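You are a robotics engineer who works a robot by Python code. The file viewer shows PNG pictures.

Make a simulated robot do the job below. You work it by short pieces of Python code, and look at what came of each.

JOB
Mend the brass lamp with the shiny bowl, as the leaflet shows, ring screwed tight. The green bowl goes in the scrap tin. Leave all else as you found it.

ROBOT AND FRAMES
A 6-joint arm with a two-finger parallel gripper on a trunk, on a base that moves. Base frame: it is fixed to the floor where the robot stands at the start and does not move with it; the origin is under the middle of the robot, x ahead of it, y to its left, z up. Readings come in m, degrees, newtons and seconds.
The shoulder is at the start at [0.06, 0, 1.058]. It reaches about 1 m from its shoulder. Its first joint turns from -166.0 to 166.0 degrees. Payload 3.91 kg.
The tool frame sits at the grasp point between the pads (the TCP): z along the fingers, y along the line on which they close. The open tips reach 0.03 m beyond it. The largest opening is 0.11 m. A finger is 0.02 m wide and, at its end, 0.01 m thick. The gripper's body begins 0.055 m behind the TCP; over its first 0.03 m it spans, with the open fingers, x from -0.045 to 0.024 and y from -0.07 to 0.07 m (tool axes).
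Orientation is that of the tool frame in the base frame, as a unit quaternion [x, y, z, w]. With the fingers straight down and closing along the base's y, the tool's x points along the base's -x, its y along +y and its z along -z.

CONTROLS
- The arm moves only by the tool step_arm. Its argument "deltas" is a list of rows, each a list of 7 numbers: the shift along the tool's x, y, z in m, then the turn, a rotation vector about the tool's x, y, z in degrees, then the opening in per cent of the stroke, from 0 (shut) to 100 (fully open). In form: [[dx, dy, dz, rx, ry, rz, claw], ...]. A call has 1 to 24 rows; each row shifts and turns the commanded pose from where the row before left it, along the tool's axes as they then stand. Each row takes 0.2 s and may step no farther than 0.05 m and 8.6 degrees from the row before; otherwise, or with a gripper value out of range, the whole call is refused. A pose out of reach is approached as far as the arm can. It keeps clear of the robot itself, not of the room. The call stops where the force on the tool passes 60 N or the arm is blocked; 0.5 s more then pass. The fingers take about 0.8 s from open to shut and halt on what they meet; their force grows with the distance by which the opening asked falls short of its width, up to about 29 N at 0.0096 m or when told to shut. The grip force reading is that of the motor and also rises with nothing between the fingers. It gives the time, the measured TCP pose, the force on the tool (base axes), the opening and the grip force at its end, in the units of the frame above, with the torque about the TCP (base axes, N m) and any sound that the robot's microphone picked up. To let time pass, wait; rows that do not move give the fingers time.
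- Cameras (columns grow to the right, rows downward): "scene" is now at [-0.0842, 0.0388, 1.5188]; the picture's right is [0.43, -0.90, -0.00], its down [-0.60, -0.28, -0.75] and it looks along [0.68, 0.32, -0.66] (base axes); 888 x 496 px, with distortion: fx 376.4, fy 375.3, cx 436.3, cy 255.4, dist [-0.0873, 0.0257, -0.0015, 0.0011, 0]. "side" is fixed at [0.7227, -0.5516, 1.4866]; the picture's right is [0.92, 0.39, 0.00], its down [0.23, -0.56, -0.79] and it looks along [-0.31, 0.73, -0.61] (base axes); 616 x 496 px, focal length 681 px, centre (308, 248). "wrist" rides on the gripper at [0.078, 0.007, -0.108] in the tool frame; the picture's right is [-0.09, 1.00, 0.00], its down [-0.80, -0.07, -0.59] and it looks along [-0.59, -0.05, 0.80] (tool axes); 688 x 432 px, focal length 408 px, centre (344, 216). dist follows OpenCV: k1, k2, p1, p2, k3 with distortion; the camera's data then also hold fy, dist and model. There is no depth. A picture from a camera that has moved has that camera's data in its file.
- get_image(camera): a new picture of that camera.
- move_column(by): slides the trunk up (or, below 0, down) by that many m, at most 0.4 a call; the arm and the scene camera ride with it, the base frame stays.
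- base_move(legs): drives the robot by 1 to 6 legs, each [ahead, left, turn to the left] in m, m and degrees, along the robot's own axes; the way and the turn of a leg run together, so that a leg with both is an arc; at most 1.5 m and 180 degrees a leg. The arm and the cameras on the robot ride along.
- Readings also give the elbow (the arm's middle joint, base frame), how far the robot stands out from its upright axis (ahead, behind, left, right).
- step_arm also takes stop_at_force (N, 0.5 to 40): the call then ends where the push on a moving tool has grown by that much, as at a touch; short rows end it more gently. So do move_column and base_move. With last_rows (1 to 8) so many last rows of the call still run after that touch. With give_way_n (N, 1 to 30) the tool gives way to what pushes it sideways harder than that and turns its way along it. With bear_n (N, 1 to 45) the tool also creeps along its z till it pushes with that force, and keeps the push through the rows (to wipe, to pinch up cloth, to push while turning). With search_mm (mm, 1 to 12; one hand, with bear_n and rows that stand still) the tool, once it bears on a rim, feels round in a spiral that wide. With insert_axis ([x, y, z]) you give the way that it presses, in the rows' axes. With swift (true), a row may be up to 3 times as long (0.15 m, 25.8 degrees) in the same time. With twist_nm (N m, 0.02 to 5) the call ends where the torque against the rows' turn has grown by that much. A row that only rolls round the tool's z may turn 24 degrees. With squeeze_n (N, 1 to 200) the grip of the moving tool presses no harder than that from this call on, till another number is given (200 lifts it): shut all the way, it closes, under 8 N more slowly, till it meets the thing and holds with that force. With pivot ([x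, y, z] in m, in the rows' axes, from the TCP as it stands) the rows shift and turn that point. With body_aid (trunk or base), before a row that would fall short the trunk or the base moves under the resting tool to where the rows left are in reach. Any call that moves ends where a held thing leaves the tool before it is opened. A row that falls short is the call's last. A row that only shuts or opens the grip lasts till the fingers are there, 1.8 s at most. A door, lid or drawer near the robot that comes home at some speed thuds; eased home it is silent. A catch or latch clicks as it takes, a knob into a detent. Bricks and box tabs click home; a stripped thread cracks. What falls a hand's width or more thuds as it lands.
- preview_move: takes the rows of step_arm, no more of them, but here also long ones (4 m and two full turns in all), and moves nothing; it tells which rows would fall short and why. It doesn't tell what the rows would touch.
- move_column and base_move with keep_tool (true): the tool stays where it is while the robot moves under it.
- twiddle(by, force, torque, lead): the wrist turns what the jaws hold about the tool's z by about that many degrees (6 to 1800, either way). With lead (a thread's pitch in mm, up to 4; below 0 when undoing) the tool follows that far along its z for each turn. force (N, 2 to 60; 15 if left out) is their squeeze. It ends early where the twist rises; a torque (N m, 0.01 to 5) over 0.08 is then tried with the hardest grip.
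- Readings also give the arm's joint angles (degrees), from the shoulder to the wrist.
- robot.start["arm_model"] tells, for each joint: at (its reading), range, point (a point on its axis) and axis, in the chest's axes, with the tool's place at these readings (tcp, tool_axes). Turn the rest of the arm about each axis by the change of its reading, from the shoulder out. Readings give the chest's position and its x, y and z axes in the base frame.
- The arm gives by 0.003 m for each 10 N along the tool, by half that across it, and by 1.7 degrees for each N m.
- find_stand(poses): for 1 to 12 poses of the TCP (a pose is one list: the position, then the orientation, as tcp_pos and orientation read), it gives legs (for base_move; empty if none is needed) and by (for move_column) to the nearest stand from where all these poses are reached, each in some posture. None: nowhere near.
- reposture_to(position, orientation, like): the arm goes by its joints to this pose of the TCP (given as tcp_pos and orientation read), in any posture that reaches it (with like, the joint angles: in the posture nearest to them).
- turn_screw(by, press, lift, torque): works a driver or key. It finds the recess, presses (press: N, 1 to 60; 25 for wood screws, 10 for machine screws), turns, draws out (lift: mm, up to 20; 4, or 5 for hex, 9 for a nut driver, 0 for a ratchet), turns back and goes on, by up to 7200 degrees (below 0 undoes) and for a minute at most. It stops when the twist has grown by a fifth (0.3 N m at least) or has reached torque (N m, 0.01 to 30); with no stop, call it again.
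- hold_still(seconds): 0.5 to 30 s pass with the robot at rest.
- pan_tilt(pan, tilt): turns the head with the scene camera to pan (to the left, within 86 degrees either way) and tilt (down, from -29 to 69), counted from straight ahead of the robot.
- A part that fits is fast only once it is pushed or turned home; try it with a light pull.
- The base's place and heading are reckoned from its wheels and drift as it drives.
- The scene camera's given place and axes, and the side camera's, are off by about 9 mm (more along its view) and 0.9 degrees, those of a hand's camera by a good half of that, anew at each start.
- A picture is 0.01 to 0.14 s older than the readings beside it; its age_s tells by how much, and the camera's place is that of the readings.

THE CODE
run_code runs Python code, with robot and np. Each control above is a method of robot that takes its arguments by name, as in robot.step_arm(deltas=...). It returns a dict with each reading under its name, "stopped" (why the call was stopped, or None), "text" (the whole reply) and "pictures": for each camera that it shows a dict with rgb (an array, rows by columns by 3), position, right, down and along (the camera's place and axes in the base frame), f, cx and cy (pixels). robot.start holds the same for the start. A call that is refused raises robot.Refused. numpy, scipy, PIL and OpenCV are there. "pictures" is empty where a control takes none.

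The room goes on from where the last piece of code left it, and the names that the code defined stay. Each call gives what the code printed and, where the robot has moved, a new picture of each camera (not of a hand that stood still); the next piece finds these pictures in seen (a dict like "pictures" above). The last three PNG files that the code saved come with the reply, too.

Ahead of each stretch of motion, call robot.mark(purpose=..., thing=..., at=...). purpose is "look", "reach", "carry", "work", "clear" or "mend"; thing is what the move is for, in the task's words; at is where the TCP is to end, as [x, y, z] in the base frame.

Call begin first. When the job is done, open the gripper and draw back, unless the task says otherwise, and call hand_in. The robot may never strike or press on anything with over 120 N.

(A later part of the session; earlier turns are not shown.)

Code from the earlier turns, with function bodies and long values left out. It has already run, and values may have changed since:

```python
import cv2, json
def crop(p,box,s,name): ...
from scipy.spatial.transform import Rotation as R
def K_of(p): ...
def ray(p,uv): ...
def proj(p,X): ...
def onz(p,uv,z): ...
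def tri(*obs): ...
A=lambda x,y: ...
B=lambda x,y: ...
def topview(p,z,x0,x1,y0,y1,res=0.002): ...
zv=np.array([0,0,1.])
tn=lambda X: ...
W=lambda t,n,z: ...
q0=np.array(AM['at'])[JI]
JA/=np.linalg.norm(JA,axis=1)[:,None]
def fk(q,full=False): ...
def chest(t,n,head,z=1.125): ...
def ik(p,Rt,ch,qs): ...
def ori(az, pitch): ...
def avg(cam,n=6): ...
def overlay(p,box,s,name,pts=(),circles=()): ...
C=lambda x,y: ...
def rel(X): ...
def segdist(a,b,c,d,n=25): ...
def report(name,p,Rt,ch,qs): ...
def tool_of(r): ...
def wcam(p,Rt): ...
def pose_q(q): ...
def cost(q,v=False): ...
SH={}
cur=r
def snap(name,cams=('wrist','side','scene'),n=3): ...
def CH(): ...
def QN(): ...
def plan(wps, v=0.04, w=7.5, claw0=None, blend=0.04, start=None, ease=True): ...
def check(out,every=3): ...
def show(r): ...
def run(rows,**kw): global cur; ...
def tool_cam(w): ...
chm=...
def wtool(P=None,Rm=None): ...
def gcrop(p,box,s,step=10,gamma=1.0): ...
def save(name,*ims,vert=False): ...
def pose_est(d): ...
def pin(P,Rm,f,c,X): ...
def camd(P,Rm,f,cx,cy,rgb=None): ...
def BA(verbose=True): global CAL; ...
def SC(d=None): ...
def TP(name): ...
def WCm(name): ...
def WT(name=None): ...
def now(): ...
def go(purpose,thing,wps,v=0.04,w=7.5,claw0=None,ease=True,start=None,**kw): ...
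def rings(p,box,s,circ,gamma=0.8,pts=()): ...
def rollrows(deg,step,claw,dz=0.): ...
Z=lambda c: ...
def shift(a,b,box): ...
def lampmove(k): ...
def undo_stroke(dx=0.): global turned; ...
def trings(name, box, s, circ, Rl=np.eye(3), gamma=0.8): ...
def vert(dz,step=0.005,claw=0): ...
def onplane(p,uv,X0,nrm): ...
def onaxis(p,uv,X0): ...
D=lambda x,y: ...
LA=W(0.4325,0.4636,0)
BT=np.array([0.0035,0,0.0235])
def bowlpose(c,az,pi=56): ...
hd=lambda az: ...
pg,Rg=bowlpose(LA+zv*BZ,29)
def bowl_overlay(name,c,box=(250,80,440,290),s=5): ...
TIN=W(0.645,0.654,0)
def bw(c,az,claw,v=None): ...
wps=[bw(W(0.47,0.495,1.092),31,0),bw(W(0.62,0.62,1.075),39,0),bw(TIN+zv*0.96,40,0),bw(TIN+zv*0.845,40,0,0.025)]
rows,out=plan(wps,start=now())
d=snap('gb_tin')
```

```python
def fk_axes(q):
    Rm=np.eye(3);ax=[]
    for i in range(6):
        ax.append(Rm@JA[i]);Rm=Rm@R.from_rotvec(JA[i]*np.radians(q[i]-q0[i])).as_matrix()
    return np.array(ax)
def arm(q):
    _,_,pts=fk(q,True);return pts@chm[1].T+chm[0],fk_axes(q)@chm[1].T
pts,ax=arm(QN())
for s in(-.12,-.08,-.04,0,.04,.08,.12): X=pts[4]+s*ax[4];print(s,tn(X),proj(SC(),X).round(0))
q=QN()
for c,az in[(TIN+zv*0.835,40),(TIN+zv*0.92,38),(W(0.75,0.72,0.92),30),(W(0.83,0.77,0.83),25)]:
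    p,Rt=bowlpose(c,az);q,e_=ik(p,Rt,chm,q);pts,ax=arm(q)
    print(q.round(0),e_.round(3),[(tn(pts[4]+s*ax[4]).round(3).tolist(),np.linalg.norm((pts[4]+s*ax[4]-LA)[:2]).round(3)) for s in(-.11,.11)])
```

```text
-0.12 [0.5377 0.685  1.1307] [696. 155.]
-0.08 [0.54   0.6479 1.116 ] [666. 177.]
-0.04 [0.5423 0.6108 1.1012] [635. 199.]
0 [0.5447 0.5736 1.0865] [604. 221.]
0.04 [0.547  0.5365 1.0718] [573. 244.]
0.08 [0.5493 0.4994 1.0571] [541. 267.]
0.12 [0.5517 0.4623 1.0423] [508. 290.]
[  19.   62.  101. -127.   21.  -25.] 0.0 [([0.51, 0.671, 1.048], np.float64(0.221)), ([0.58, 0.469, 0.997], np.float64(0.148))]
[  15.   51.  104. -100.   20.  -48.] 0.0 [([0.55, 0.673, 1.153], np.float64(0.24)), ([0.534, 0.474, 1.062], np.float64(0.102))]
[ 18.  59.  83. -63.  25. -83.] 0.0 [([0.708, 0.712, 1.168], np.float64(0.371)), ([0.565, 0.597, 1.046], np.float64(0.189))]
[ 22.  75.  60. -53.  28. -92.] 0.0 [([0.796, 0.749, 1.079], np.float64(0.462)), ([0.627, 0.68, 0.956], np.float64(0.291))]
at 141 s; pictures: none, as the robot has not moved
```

```python
p,Rt=now()
go('carry','green bowl',[(p-zv*0.052,Rt,0)],v=0.02)
robot.mark(purpose='carry',thing='green bowl',at=(p-zv*0.063).tolist())
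run(vert(-0.022,step=0.0022),stop_at_force=3)
if cur['stopped']:
    d=snap('gb_set',cams=('wrist',));print(tn(pose_est(d)[0]))
    robot.mark(purpose='clear',thing='green bowl',at=pose_est(d)[0].tolist())
    run([Z(70)])
    d=snap('gb_rel');p,Rt=pose_est(d);print(tn(p+Rt@BT))
```

```text
stop: None | t 142.4 tcp(t,n,z) [0.6347 0.6461 0.8654] z [ 0.43   0.355 -0.83 ] y [ 0.641 -0.768  0.003] F [ 0.1  0.1 -2.5] M [-0.01, 0.02, -0.01] open 0.0562 grip 28.9 q [18.7, 59.8, 0.0, 101.9, -122.8, 20.6, -28.3] chest z 1.1171
    joints allow a turn about the tool's z of: [200.0, -140.0]
stop: stopped in row 8: the force on the tool changed by as much as was asked; the commanded pose now lies on the row's line, as far along as the tool got | t 144.5 tcp(t,n,z) [0.6319 0.6452 0.8523] z [ 0.43   0.355 -0.83 ] y [ 0.641 -0.768  0.003] F [-0.6 -0.4 -0.7] M [0.02, -0.01, 0.0] open 0.0562 grip 28.5 q [19.0, 61.6, 0.0, 101.4, -125.8, 21.2, -25.4] chest z 1.117
    joints allow a turn about the tool's z of: [190.0, -140.0]
    stopped in row 8: the force on the tool changed by as much as was asked; the commanded pose now lies on the row's line, as far along as the tool got
[0.632  0.6445 0.8519]
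stop: None | t 145.4 tcp(t,n,z) [0.6325 0.6451 0.8526] z [ 0.428  0.357 -0.831] y [ 0.643 -0.766  0.002] F [-0.  -0.7 -0.2] M [0.03, 0.05, 0.0] open 0.0771 grip 0.0 q [19.1, 61.5, 0.0, 101.3, -125.7, 21.1, -25.6] chest z 1.1171
    mean force: [-0.14, 0.21, -0.35]
    joints allow a turn about the tool's z of: [190.0, -140.0]
[0.6449 0.6548 0.8353]
at 145 s; pictures: scene, wrist, side
```

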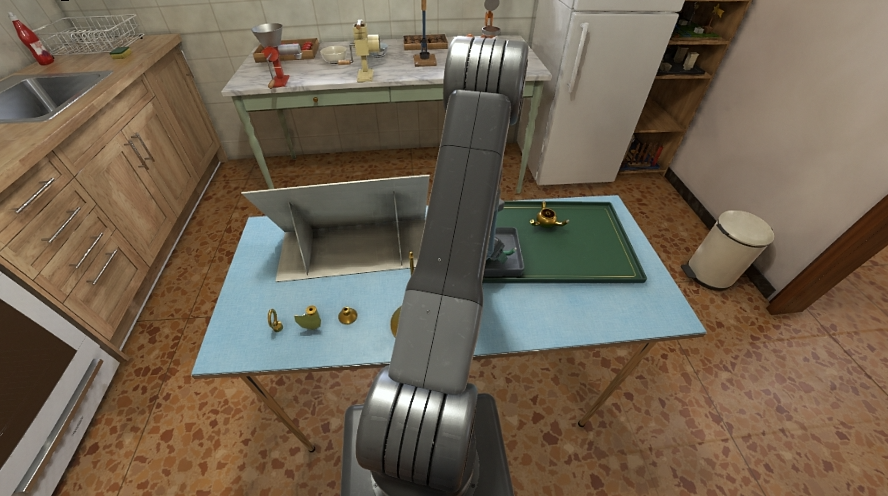

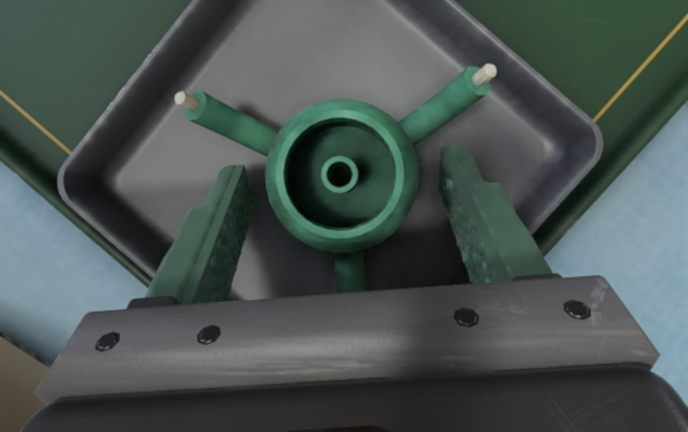

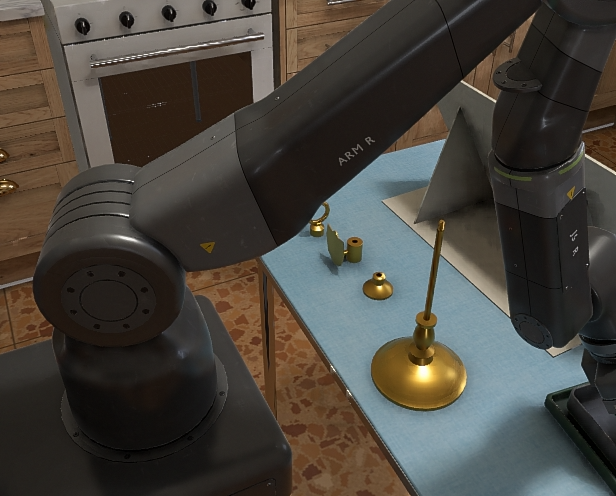

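```python
SB=onz(WCm('stand'),D(538,482),0.854)*[1,1,0];print(tn(SB))
p,Rt=now();c=p+Rt@BT
go('reach','shiny bowl',[bw(c+zv*0.07,40,70,0.03),bw(W(0.72,0.70,0.92),33,70),bw(SB+zv*0.895-hd(25)*0.015,24.6,72),bw(SB+zv*0.868-hd(25)*0.004,24.6,72,0.02)],claw0=70)
d=snap('sb_pre');print(tn(pose_est(d)[0]))
save('a.png',gcrop(d['wrist'],(170,50,510,300),4,step=10))
```

```text
[0.8284 0.7666 0.    ]
stop: None | t 148.6 tcp(t,n,z) [0.8114 0.7587 0.8847] z [ 0.504  0.234 -0.831] y [ 0.421 -0.907 -0.001] F [ 0.4  0.1 -0.7] M [0.02, 0.05, 0.0] open 0.0771 grip 0.1 q [21.6, 70.6, 0.0, 63.5, -50.5, 29.9, -94.8] chest z 1.1174
    joints allow a turn about the tool's z of: [260.0, -70.0]
[0.8091 0.7583 0.8854]
at 149 s; pictures: scene, wrist, side, a.png
```

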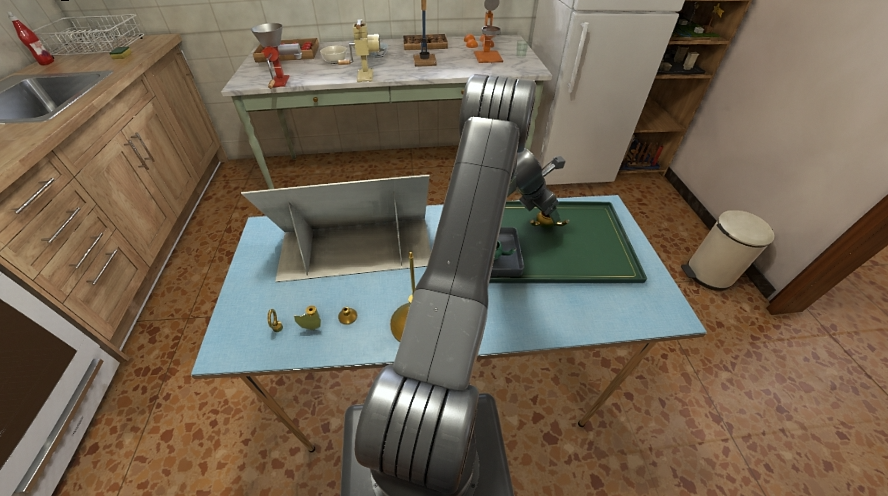

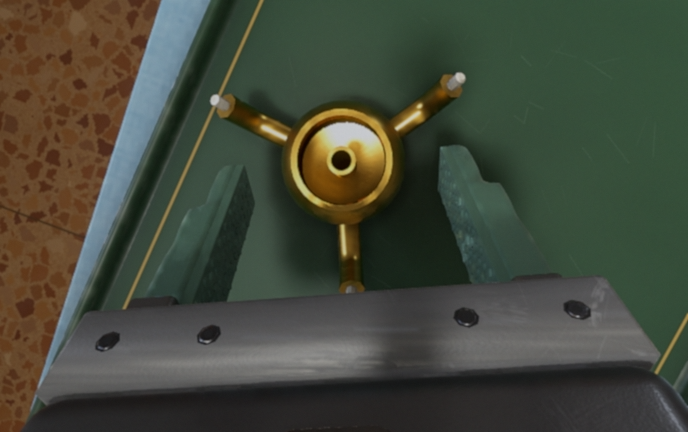

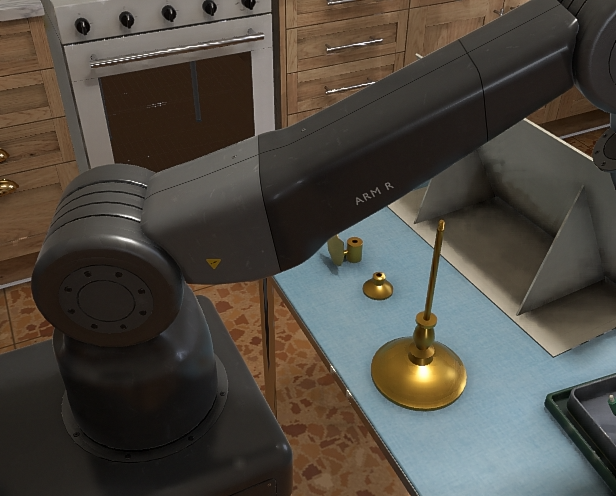

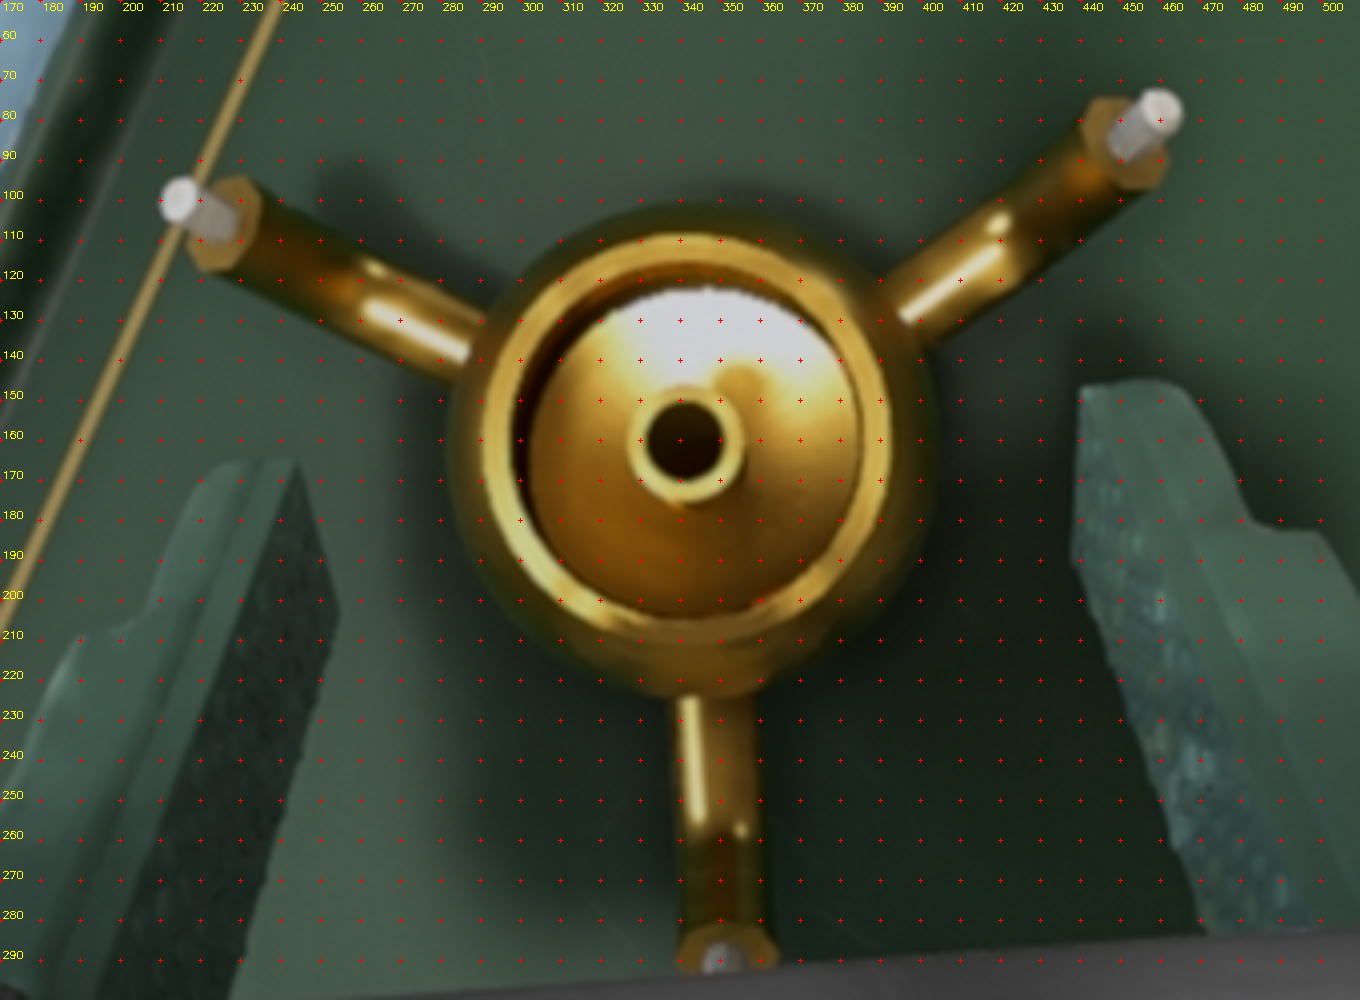

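```python
p,Rt=pose_est(SH['sb_pre']);Wc=WCm('sb_pre')
zm=(p+Rt@BT)[2]+0.0215
d0=Wc['position'][2]-zm;dz=d0*(311.9/246.8-1)
mv=onz(Wc,(341.3,160.2),zm-dz)-onz(Wc,(340,173.2),zm);print(d0,tn(mv),tn(p+Rt@BT+mv))
go('reach','shiny bowl',[(p+mv,Rt,62)],v=0.015,claw0=70)
d=snap('sb_pre2',cams=('wrist',))
save('a.png',gcrop(d['wrist'],(160,50,510,300),4,step=10))
```

```text
0.13941272712433617 [ 0.0065  0.0039 -0.0368] [0.8301 0.7689 0.831 ]
stop: None | t 149.9 tcp(t,n,z) [0.8163 0.7638 0.8457] z [ 0.502  0.237 -0.832] y [ 0.42  -0.908 -0.005] F [ 0.4 -0.6  1.3] M [0.01, 0.01, 0.0] open 0.069 grip 0.0 q [22.2, 75.2, 0.0, 60.7, -53.0, 28.2, -92.3] chest z 1.1174
    joints allow a turn about the tool's z of: [260.0, -80.0]
at 150 s; pictures: scene, wrist, side, a.png
```

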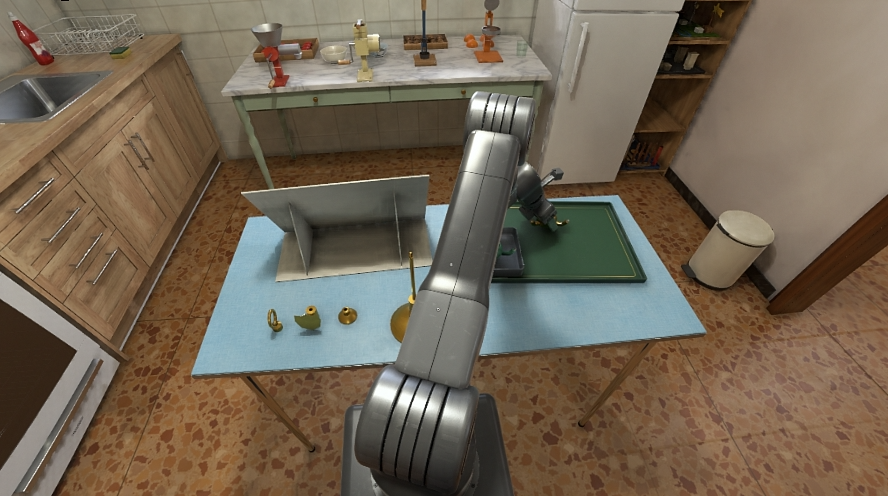

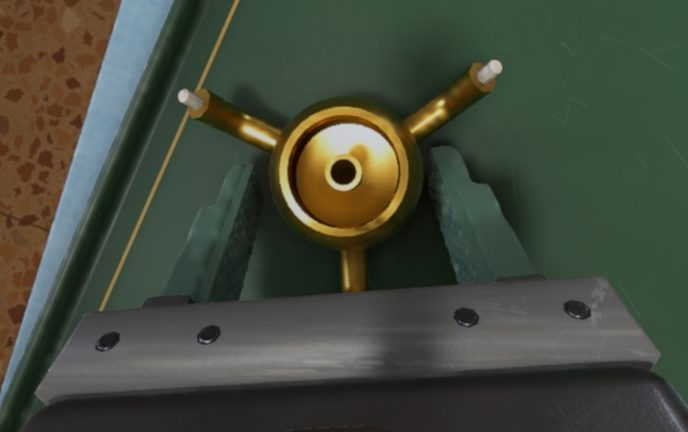

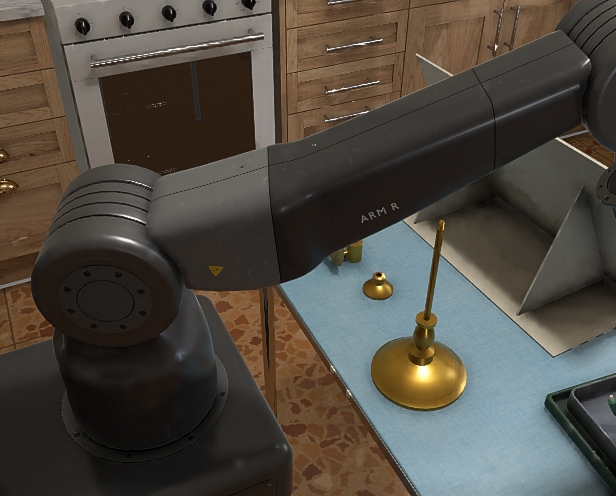

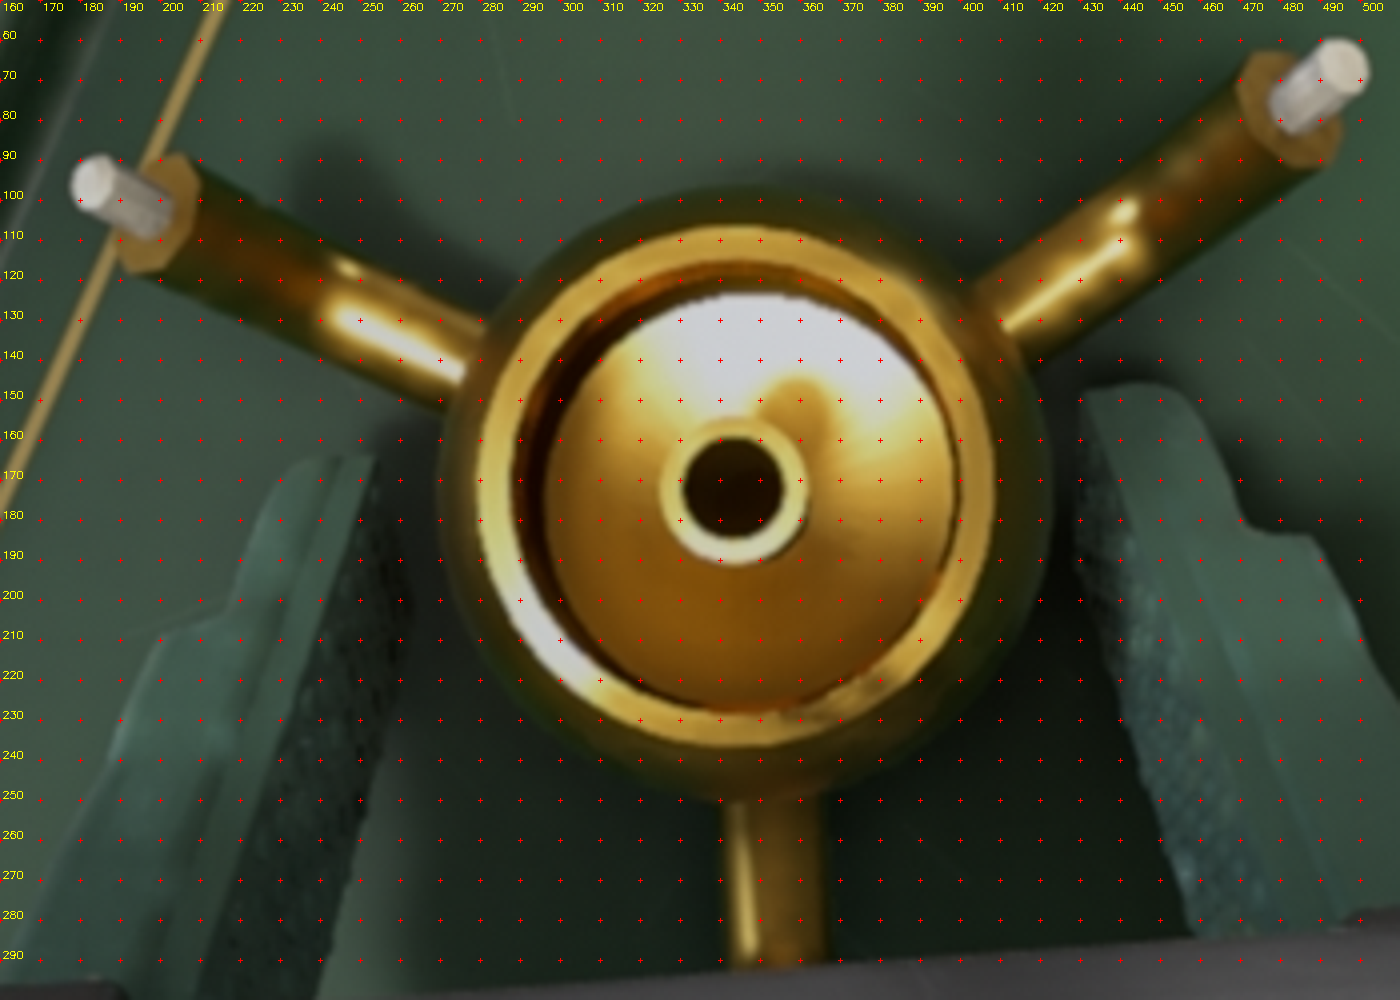

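```python
run([[0,0.0011,0,0,0,0,59],Z(0)])
d=snap('sb_g',cams=('wrist',))
if 0.054<cur['opening']<0.058:
    p,Rt=now();c=p+Rt@BT
    pu,Ru=pose_est(SH['gb_up'])
    go('carry','shiny bowl',[(p+zv*0.06,Rt,0,0.025),bw(W(0.72,0.66,1.06),27,0),bw(W(0.60,0.56,1.10),29,0),(pu+zv*0.018,Ru,0,0.03),(pu+zv*0.002,Ru,0,0.012)])
    d=snap('sb_up');print(tn(pose_est(d)[0]),tn(pu))
save('a.png',*[gcrop(SH[k]['wrist'],(310,145,375,210),9,step=5) for k in('gb_up','sb_g','sb_up')])
```

```text
stop: None | t 151.2 tcp(t,n,z) [0.8183 0.7629 0.8454] z [ 0.505  0.233 -0.831] y [ 0.417 -0.909 -0.002] F [-0.4  0.7  1.4] M [0.0, -0.03, -0.03] open 0.056 grip 28.6 q [22.3, 75.1, 0.0, 60.8, -53.1, 28.3, -92.3] chest z 1.1174
    joints allow a turn about the tool's z of: [260.0, -80.0]
stop: None | t 156.1 tcp(t,n,z) [0.419  0.4545 1.1013] z [ 0.489  0.273 -0.829] y [ 0.485 -0.875 -0.002] F [ 0.1  0.8 -2. ] M [-0.03, -0.02, 0.0] open 0.056 grip 29.0 q [-30.8, 15.0, 0.0, 123.8, -44.9, 52.6, -56.0] chest z 1.1169
    joints allow a turn about the tool's z of: [220.0, -110.0]
[0.4189 0.4542 1.1022] [0.4188 0.4549 1.1   ]
at 156 s; pictures: scene, wrist, side, a.png
```

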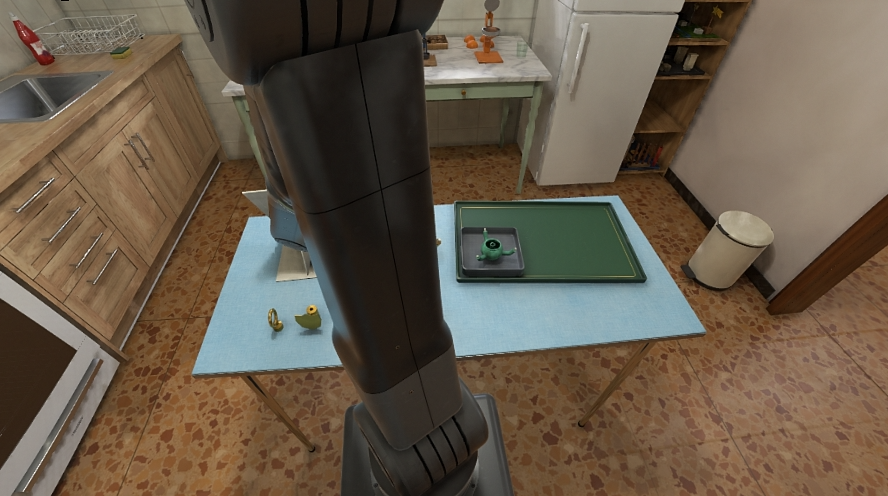

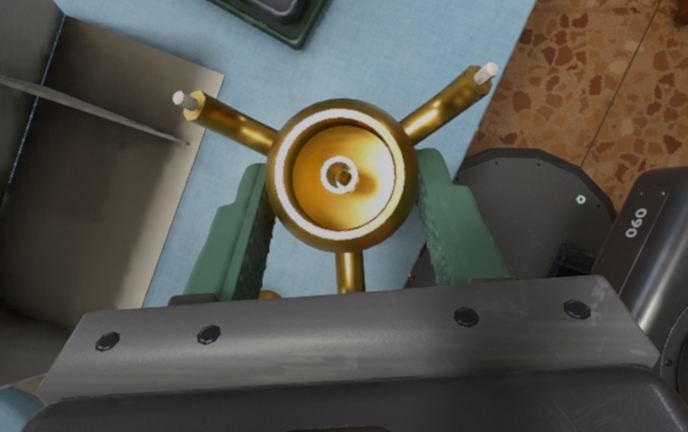

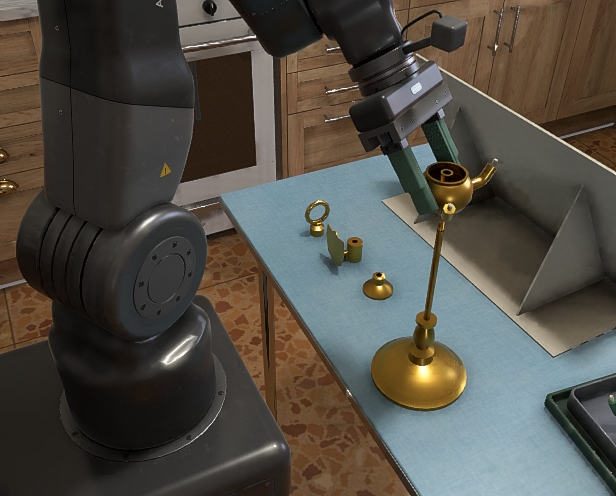

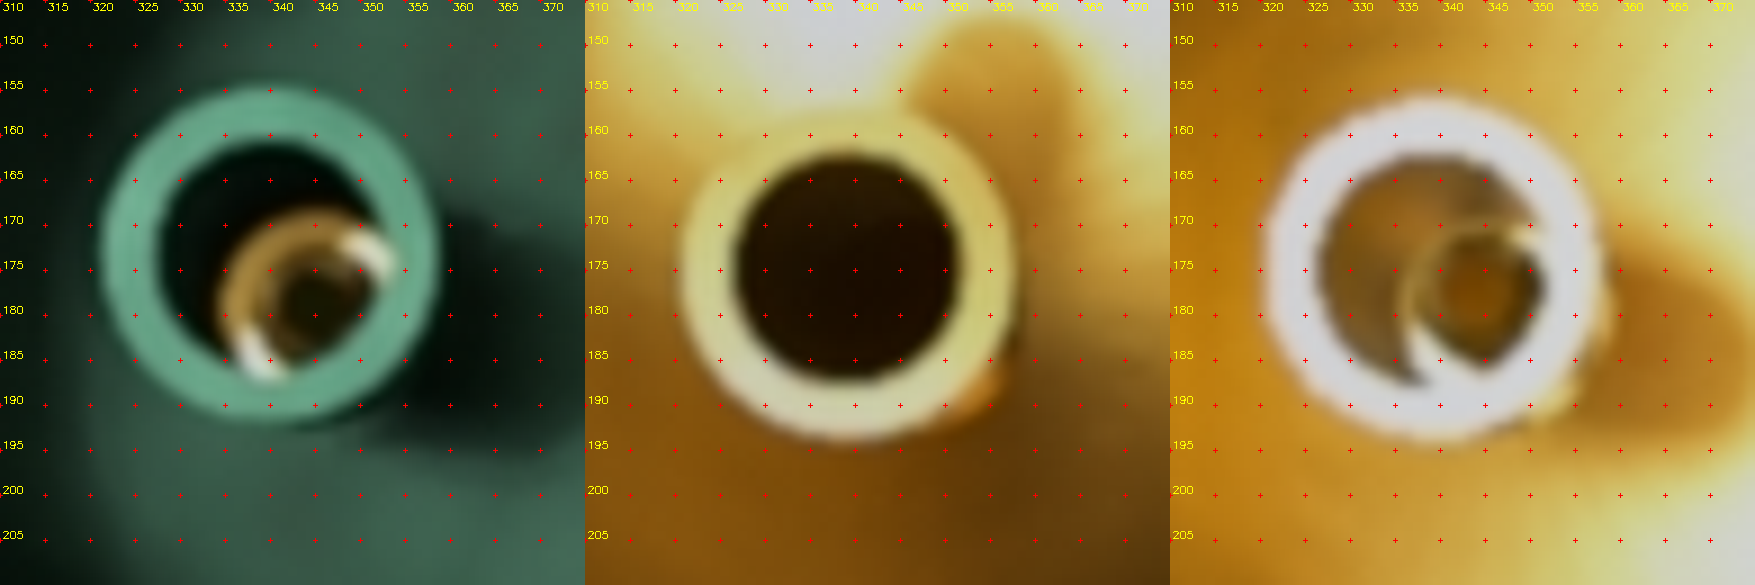

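```python
p,Rt=now();Wc=WCm('sb_up');print('VP',proj(Wc,Wc['position']-zv))
def line(dv,n,claw=0):
    p,Rt=now();return [[*map(float,Rt.T@np.array(dv)/n),0,0,0,claw]]*n
robot.mark(purpose='carry',thing='shiny bowl',at=pg.tolist())
run(line(-0.0006*Rt[:,1]+0.0005*hd(29)-zv*0.009,2)+line(-zv*0.011,4),stop_at_force=3)
d=snap('sb_in1',cams=('wrist','side'));print(tn(pose_est(d)[0]))
save('a.png',*[gcrop(SH[k]['wrist'],(310,145,375,210),9,step=5) for k in('sb_up','sb_in1')],gcrop(d['side'],(400,160,500,260),6))
```

```text
VP [363.0262 196.5135]
stop: None | t 158.3 tcp(t,n,z) [0.4202 0.4553 1.0817] z [ 0.488  0.274 -0.829] y [ 0.486 -0.874 -0.002] F [-0.5  0.6 -1.9] M [-0.01, 0.02, 0.01] open 0.056 grip 28.6 q [-29.8, 17.9, 0.0, 125.6, -48.1, 48.8, -52.1] chest z 1.1169
    joints allow a turn about the tool's z of: [220.0, -120.0]
[0.4206 0.455  1.0814]
at 158 s; pictures: scene, wrist, side, a.png
```

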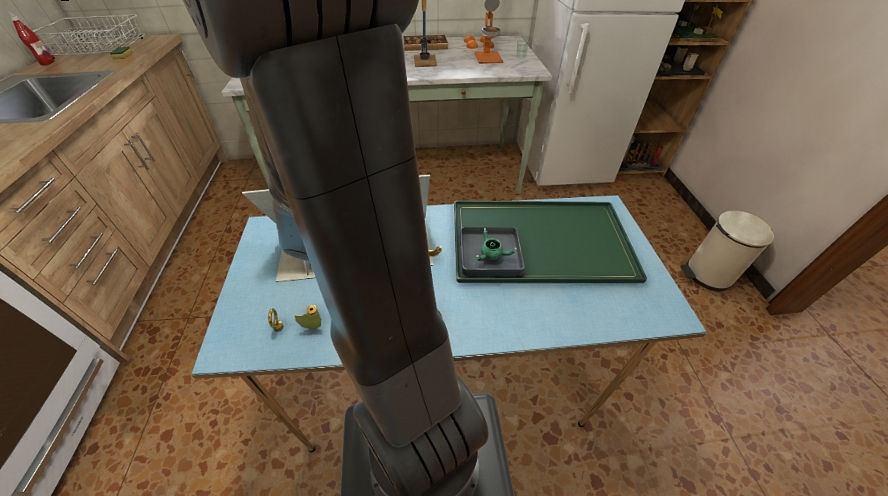

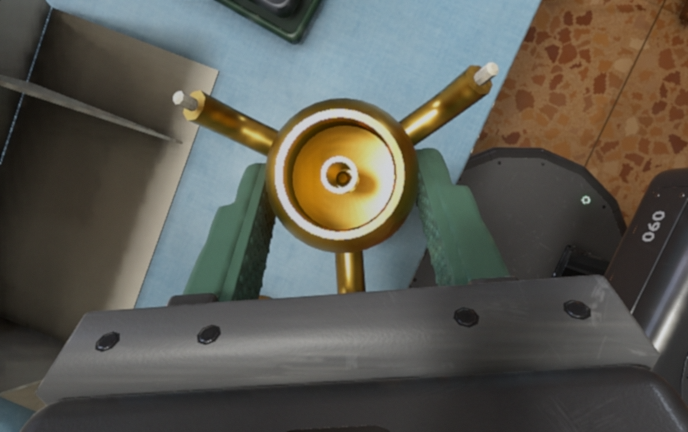

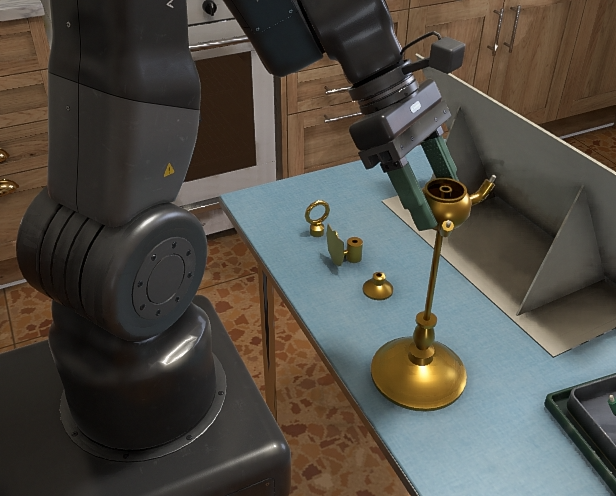

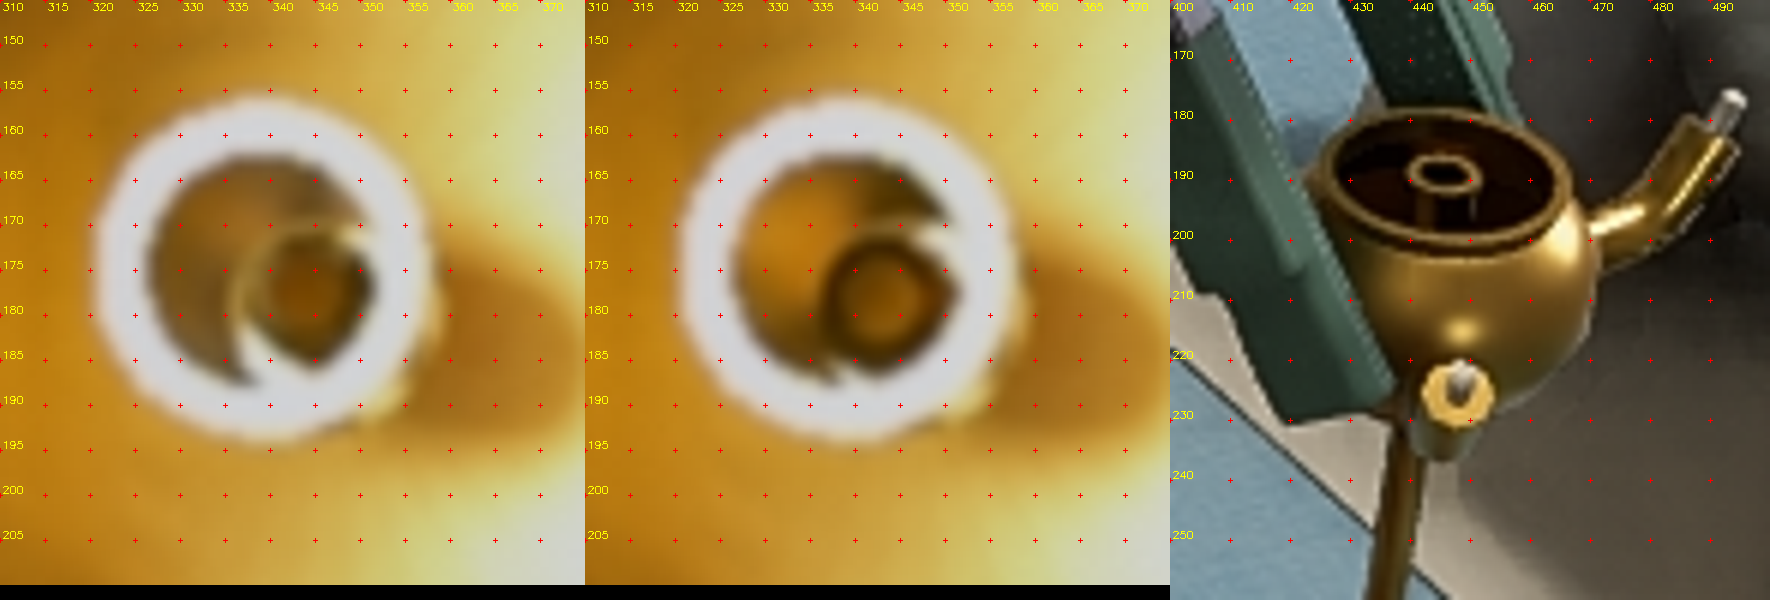

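```python
p,Rt=now()
run(line(-0.0004*Rt[:,1]-zv*0.002,1)+line(-zv*0.008,2)+line(-zv*0.124,15)+line(-zv*0.012,6),stop_at_force=4.5)
d=snap('sb_in2',cams=('wrist','side'));print(tn(pose_est(d)[0]),lampmove('sb_in2'))
save('a.png',*[gcrop(SH[k]['side'],(365,200,490,415),5) for k in('gb_g','sb_in2')])
```

```text
stop: stopped in row 24: the force on the tool changed by as much as was asked; the commanded pose now lies on the row's line, as far along as the tool got | t 165.6 tcp(t,n,z) [0.4204 0.4556 0.9382] z [ 0.488  0.274 -0.829] y [ 0.486 -0.874 -0.002] F [-1.8  0.5 -0.9] M [0.04, 0.05, 0.04] open 0.056 grip 28.8 q [-21.6, 42.6, 0.0, 132.3, -89.6, 33.8, -8.9] chest z 1.1167
    joints allow a turn about the tool's z of: [180.0, -160.0]
    stopped in row 24: the force on the tool changed by as much as was asked; the commanded pose now lies on the row's line, as far along as the tool got
[0.4202 0.4554 0.9395] [-0.11 -0.06]
at 166 s; pictures: scene, wrist, side, a.png
```

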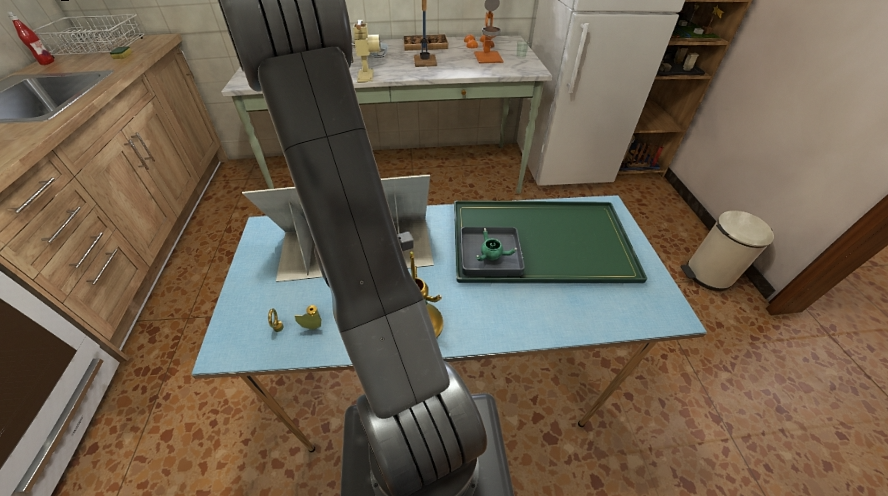

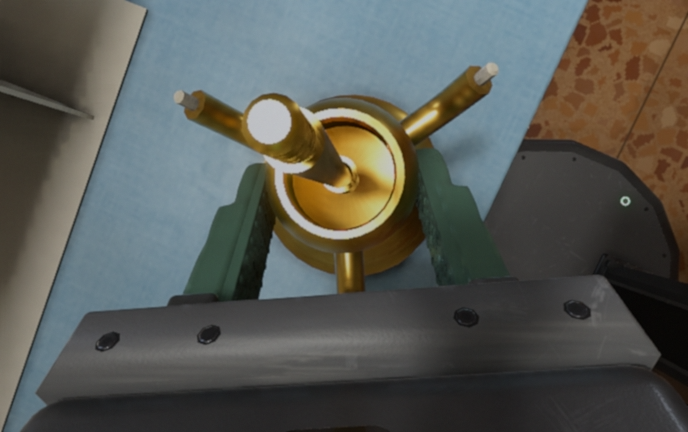

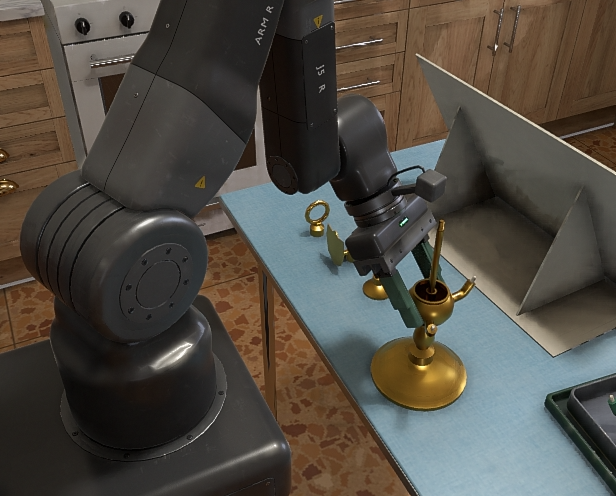

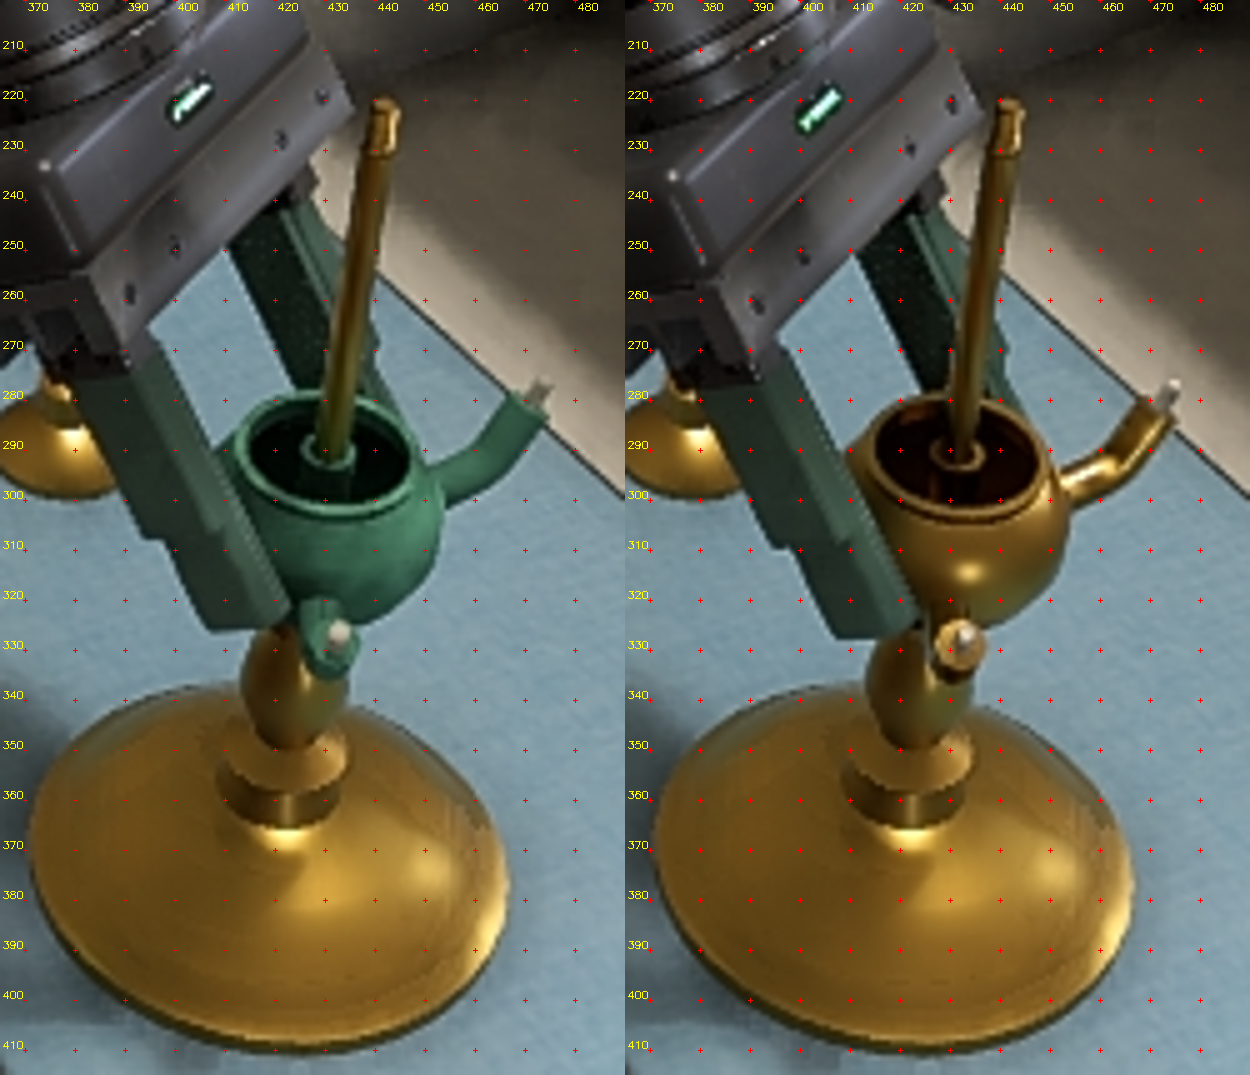

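```python
robot.mark(purpose='clear',thing='shiny bowl',at=pg.tolist())
run([Z(70)])
p,Rt=now();pl,Rl_=pose_est(SH['lid_rel'])
go('reach','lid',[(p-Rt[:,2]*0.012,Rt,70,0.02),(pg-0.075*hd(29)+zv*0.03,Rg,70),(W(0.29,0.44,0.975),ori(60,73),55),(pl+zv*0.075,ori(90,90),33),(pl+zv*0.001,ori(90,90),33,0.02)],claw0=70)
d=snap('lid_pre2');print(tn(pose_est(d)[0]),tn(pl))
save('a.png',*[gcrop(SH[k]['wrist'],(285,100,400,220),7) for k in('lid_g','lid_pre2')])
```

```text
stop: None | t 166.4 tcp(t,n,z) [0.4208 0.4557 0.9384] z [ 0.49   0.272 -0.828] y [ 0.484 -0.875 -0.001] F [-0.5 -0.  -0.4] M [0.01, 0.01, 0.02] open 0.0771 grip 0.0 q [-21.5, 42.6, 0.0, 132.3, -89.4, 33.8, -9.1] chest z 1.1168
    mean force: [-0.21, 0.78, 0.07]
    joints allow a turn about the tool's z of: [180.0, -160.0]
stop: None | t 171.0 tcp(t,n,z) [0.2699 0.4976 0.8495] z [ 0.004  0.005 -1.   ] y [1.    0.001 0.004] F [-0.3  0.2 -0.1] M [-0.01, -0.02, 0.01] open 0.0384 grip 0.1 q [-32.2, 54.3, 0.0, 104.5, -1.1, 21.1, -146.7] chest z 1.1168
    joints allow a turn about the tool's z of: [320.0, -20.0]
[0.2703 0.4977 0.8499] [0.2691 0.4986 0.8483]
at 171 s; pictures: scene, wrist, side, a.png
```

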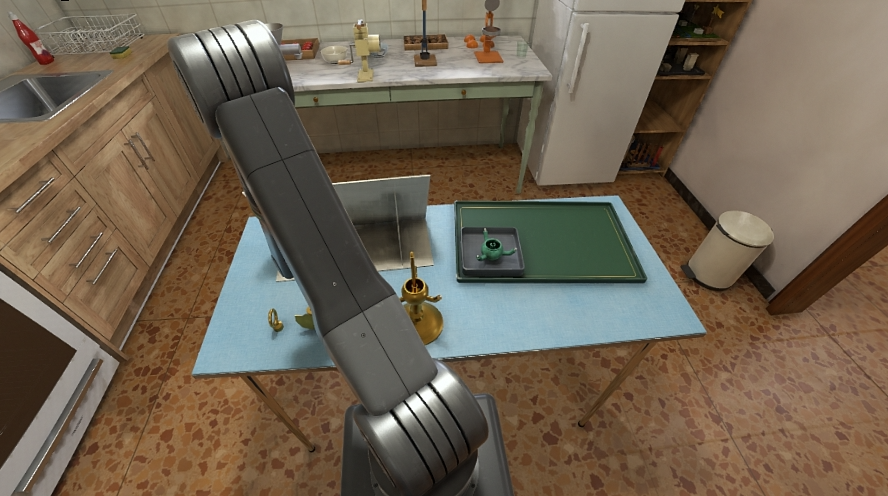

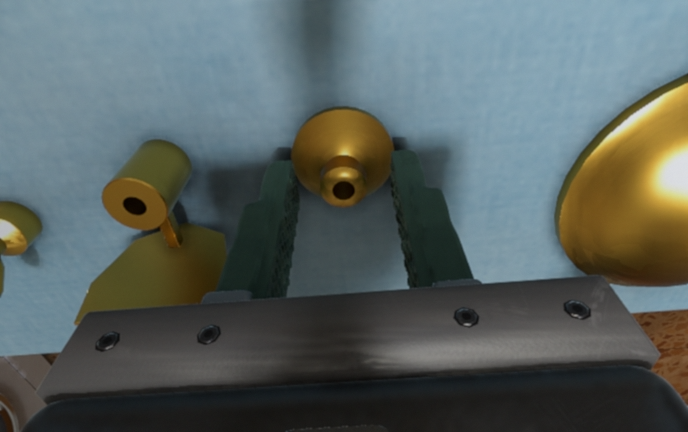

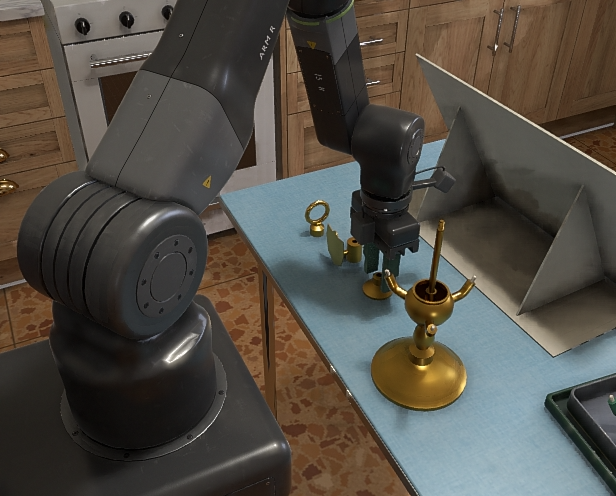

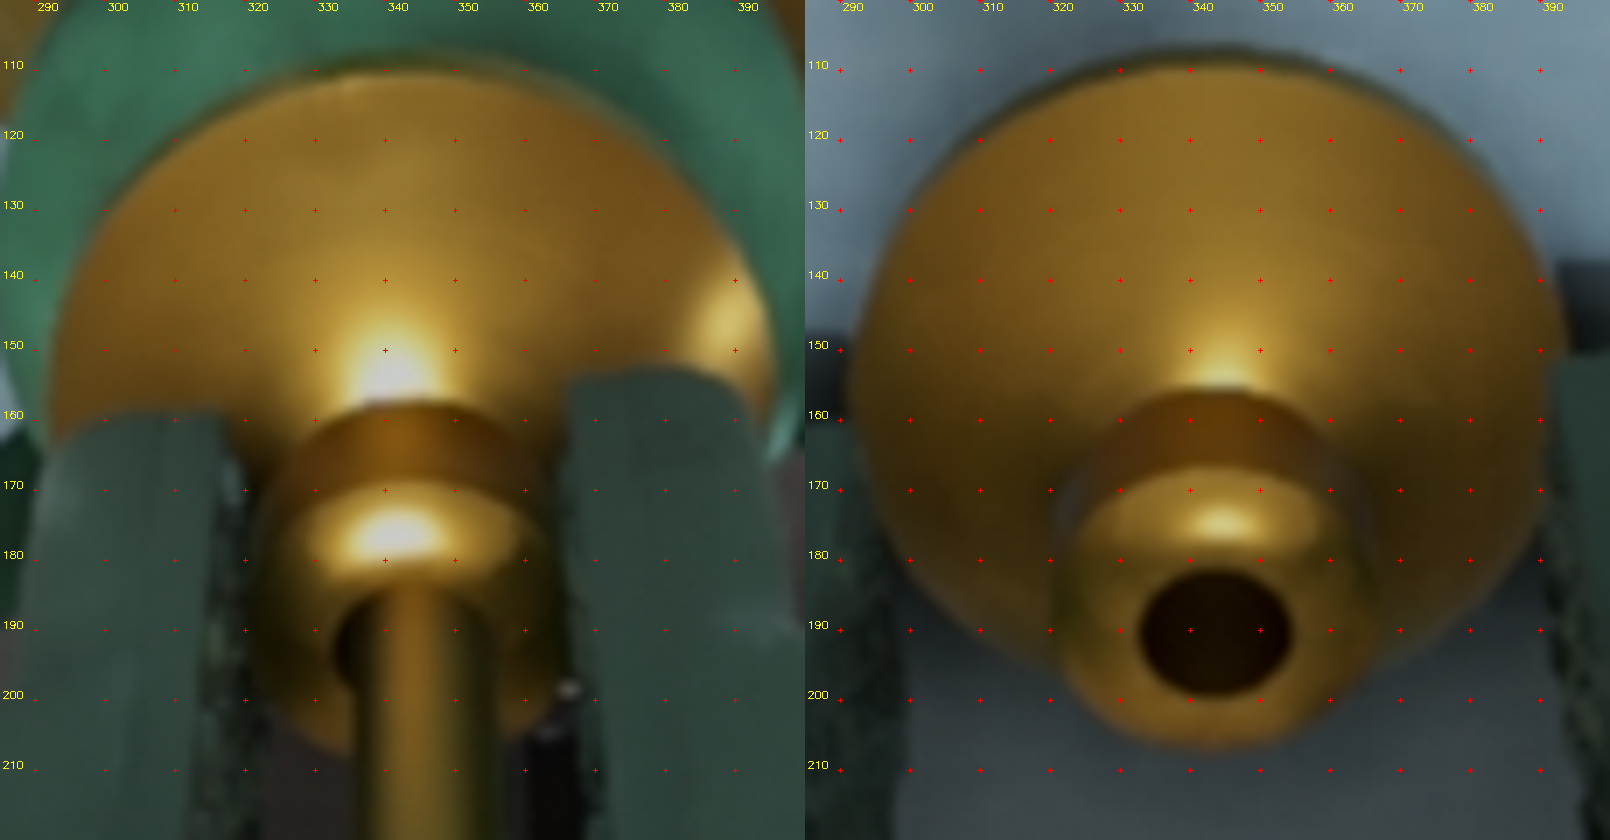

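```python
run([[0.0003,0,0.001,0,0,0,26],Z(0)])
if 0.016<cur['opening']<0.02:
    p,Rt=now()
    LA=W(0.4326,0.4636,0)
    go('carry','lid',[(p+zv*0.12,Rt,0,0.035),(W(0.29,0.495,1.08),ori(90,90),0),(W(0.385,0.47,1.122),ori(87,90),0),(LA+zv*1.122,ori(86,90),0,0.03),(LA+zv*1.10,ori(86,90),0,0.012)],v=0.045)
    d=snap('lid_up2',cams=('wrist','side'),n=4);print(tn(pose_est(d)[0]))
def rodfit(p,y0,y1,xc0,xc1,hw):
    b=cv2.cvtColor(p['rgb'],cv2.COLOR_RGB2LAB)[...,2].astype(float);ys=np.arange(y0,y1);xs=[]
    for y in ys:
        xc=int(round(xc0+(xc1-xc0)*(y-y0)/(y1-y0)));seg=p['rgb'][y,xc-hw:xc+hw+1,2].astype(float)
        g_=np.diff(seg);l=np.clip(-g_[:hw],0,None)**2;r_=np.clip(g_[hw:],0,None)**2
        xs.append(xc-hw+1+((l*np.arange(hw)).sum()/l.sum()+(r_*np.arange(hw,2*hw)).sum()/r_.sum())/2)
    return np.polyfit(ys+.5,xs,1)
rf=rodfit(SH['sb_up']['side'],235,310,440,428,7);print(rf,np.polyval(rf,[222,260,300]))
for z in(0.92,0.98,1.045): u=proj(SC(),LA+zv*z);print(u,np.polyval(rf,u[1])-u[0])
def sideline(name,box,s):
    im=gcrop(SH[name]['side'],box,s,step=5)
    for y in np.arange(box[1],box[3],0.7): cv2.circle(im,(int((np.polyval(rf,y)-box[0])*s),int((y-box[1])*s)),1,(0,255,255),-1)
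    return im
z=pose_est(d)[0][2]
save('a.png',sideline('lid_up2',(412,185,474,255),12),trings('lid_up2',(295,35,395,125),9,[([0,0,z-0.944],.0215),([0,0,z-0.944],.0063),([0,0,z-0.98],.0037),([0,0,z-1.0],.0037)]))
```

```text
stop: None | t 171.9 tcp(t,n,z) [0.2705 0.4984 0.8501] z [ 0.003  0.003 -1.   ] y [1.    0.001 0.003] F [ 0.8 -0.5  0.4] M [-0.01, -0.02, 0.01] open 0.0178 grip 29.0 q [-32.1, 54.4, 0.0, 104.3, -1.0, 21.2, -146.8] chest z 1.1168
    joints allow a turn about the tool's z of: [320.0, -20.0]
stop: None | t 175.6 tcp(t,n,z) [0.4308 0.4631 1.0999] z [-0.001 -0.002 -1.   ] y [ 0.998 -0.068 -0.001] F [-0.7 -0.7 -0.6] M [-0.01, -0.04, 0.02] open 0.0178 grip 28.9 q [-10.8, 15.1, 0.0, 108.3, 0.2, 56.6, -165.0] chest z 1.1169
    joints allow a turn about the tool's z of: [330.0, 0.0]
[0.4304 0.4625 1.0998]
[ -0.1569 476.6382] [441.7959 435.8319 429.554 ]
[428.6998 305.2058] 0.037137104624207495
[434.4901 267.0186] 0.24021466481082143
[441.4224 221.3   ] 0.48334345913144716
at 176 s; pictures: scene, wrist, side, a.png
```

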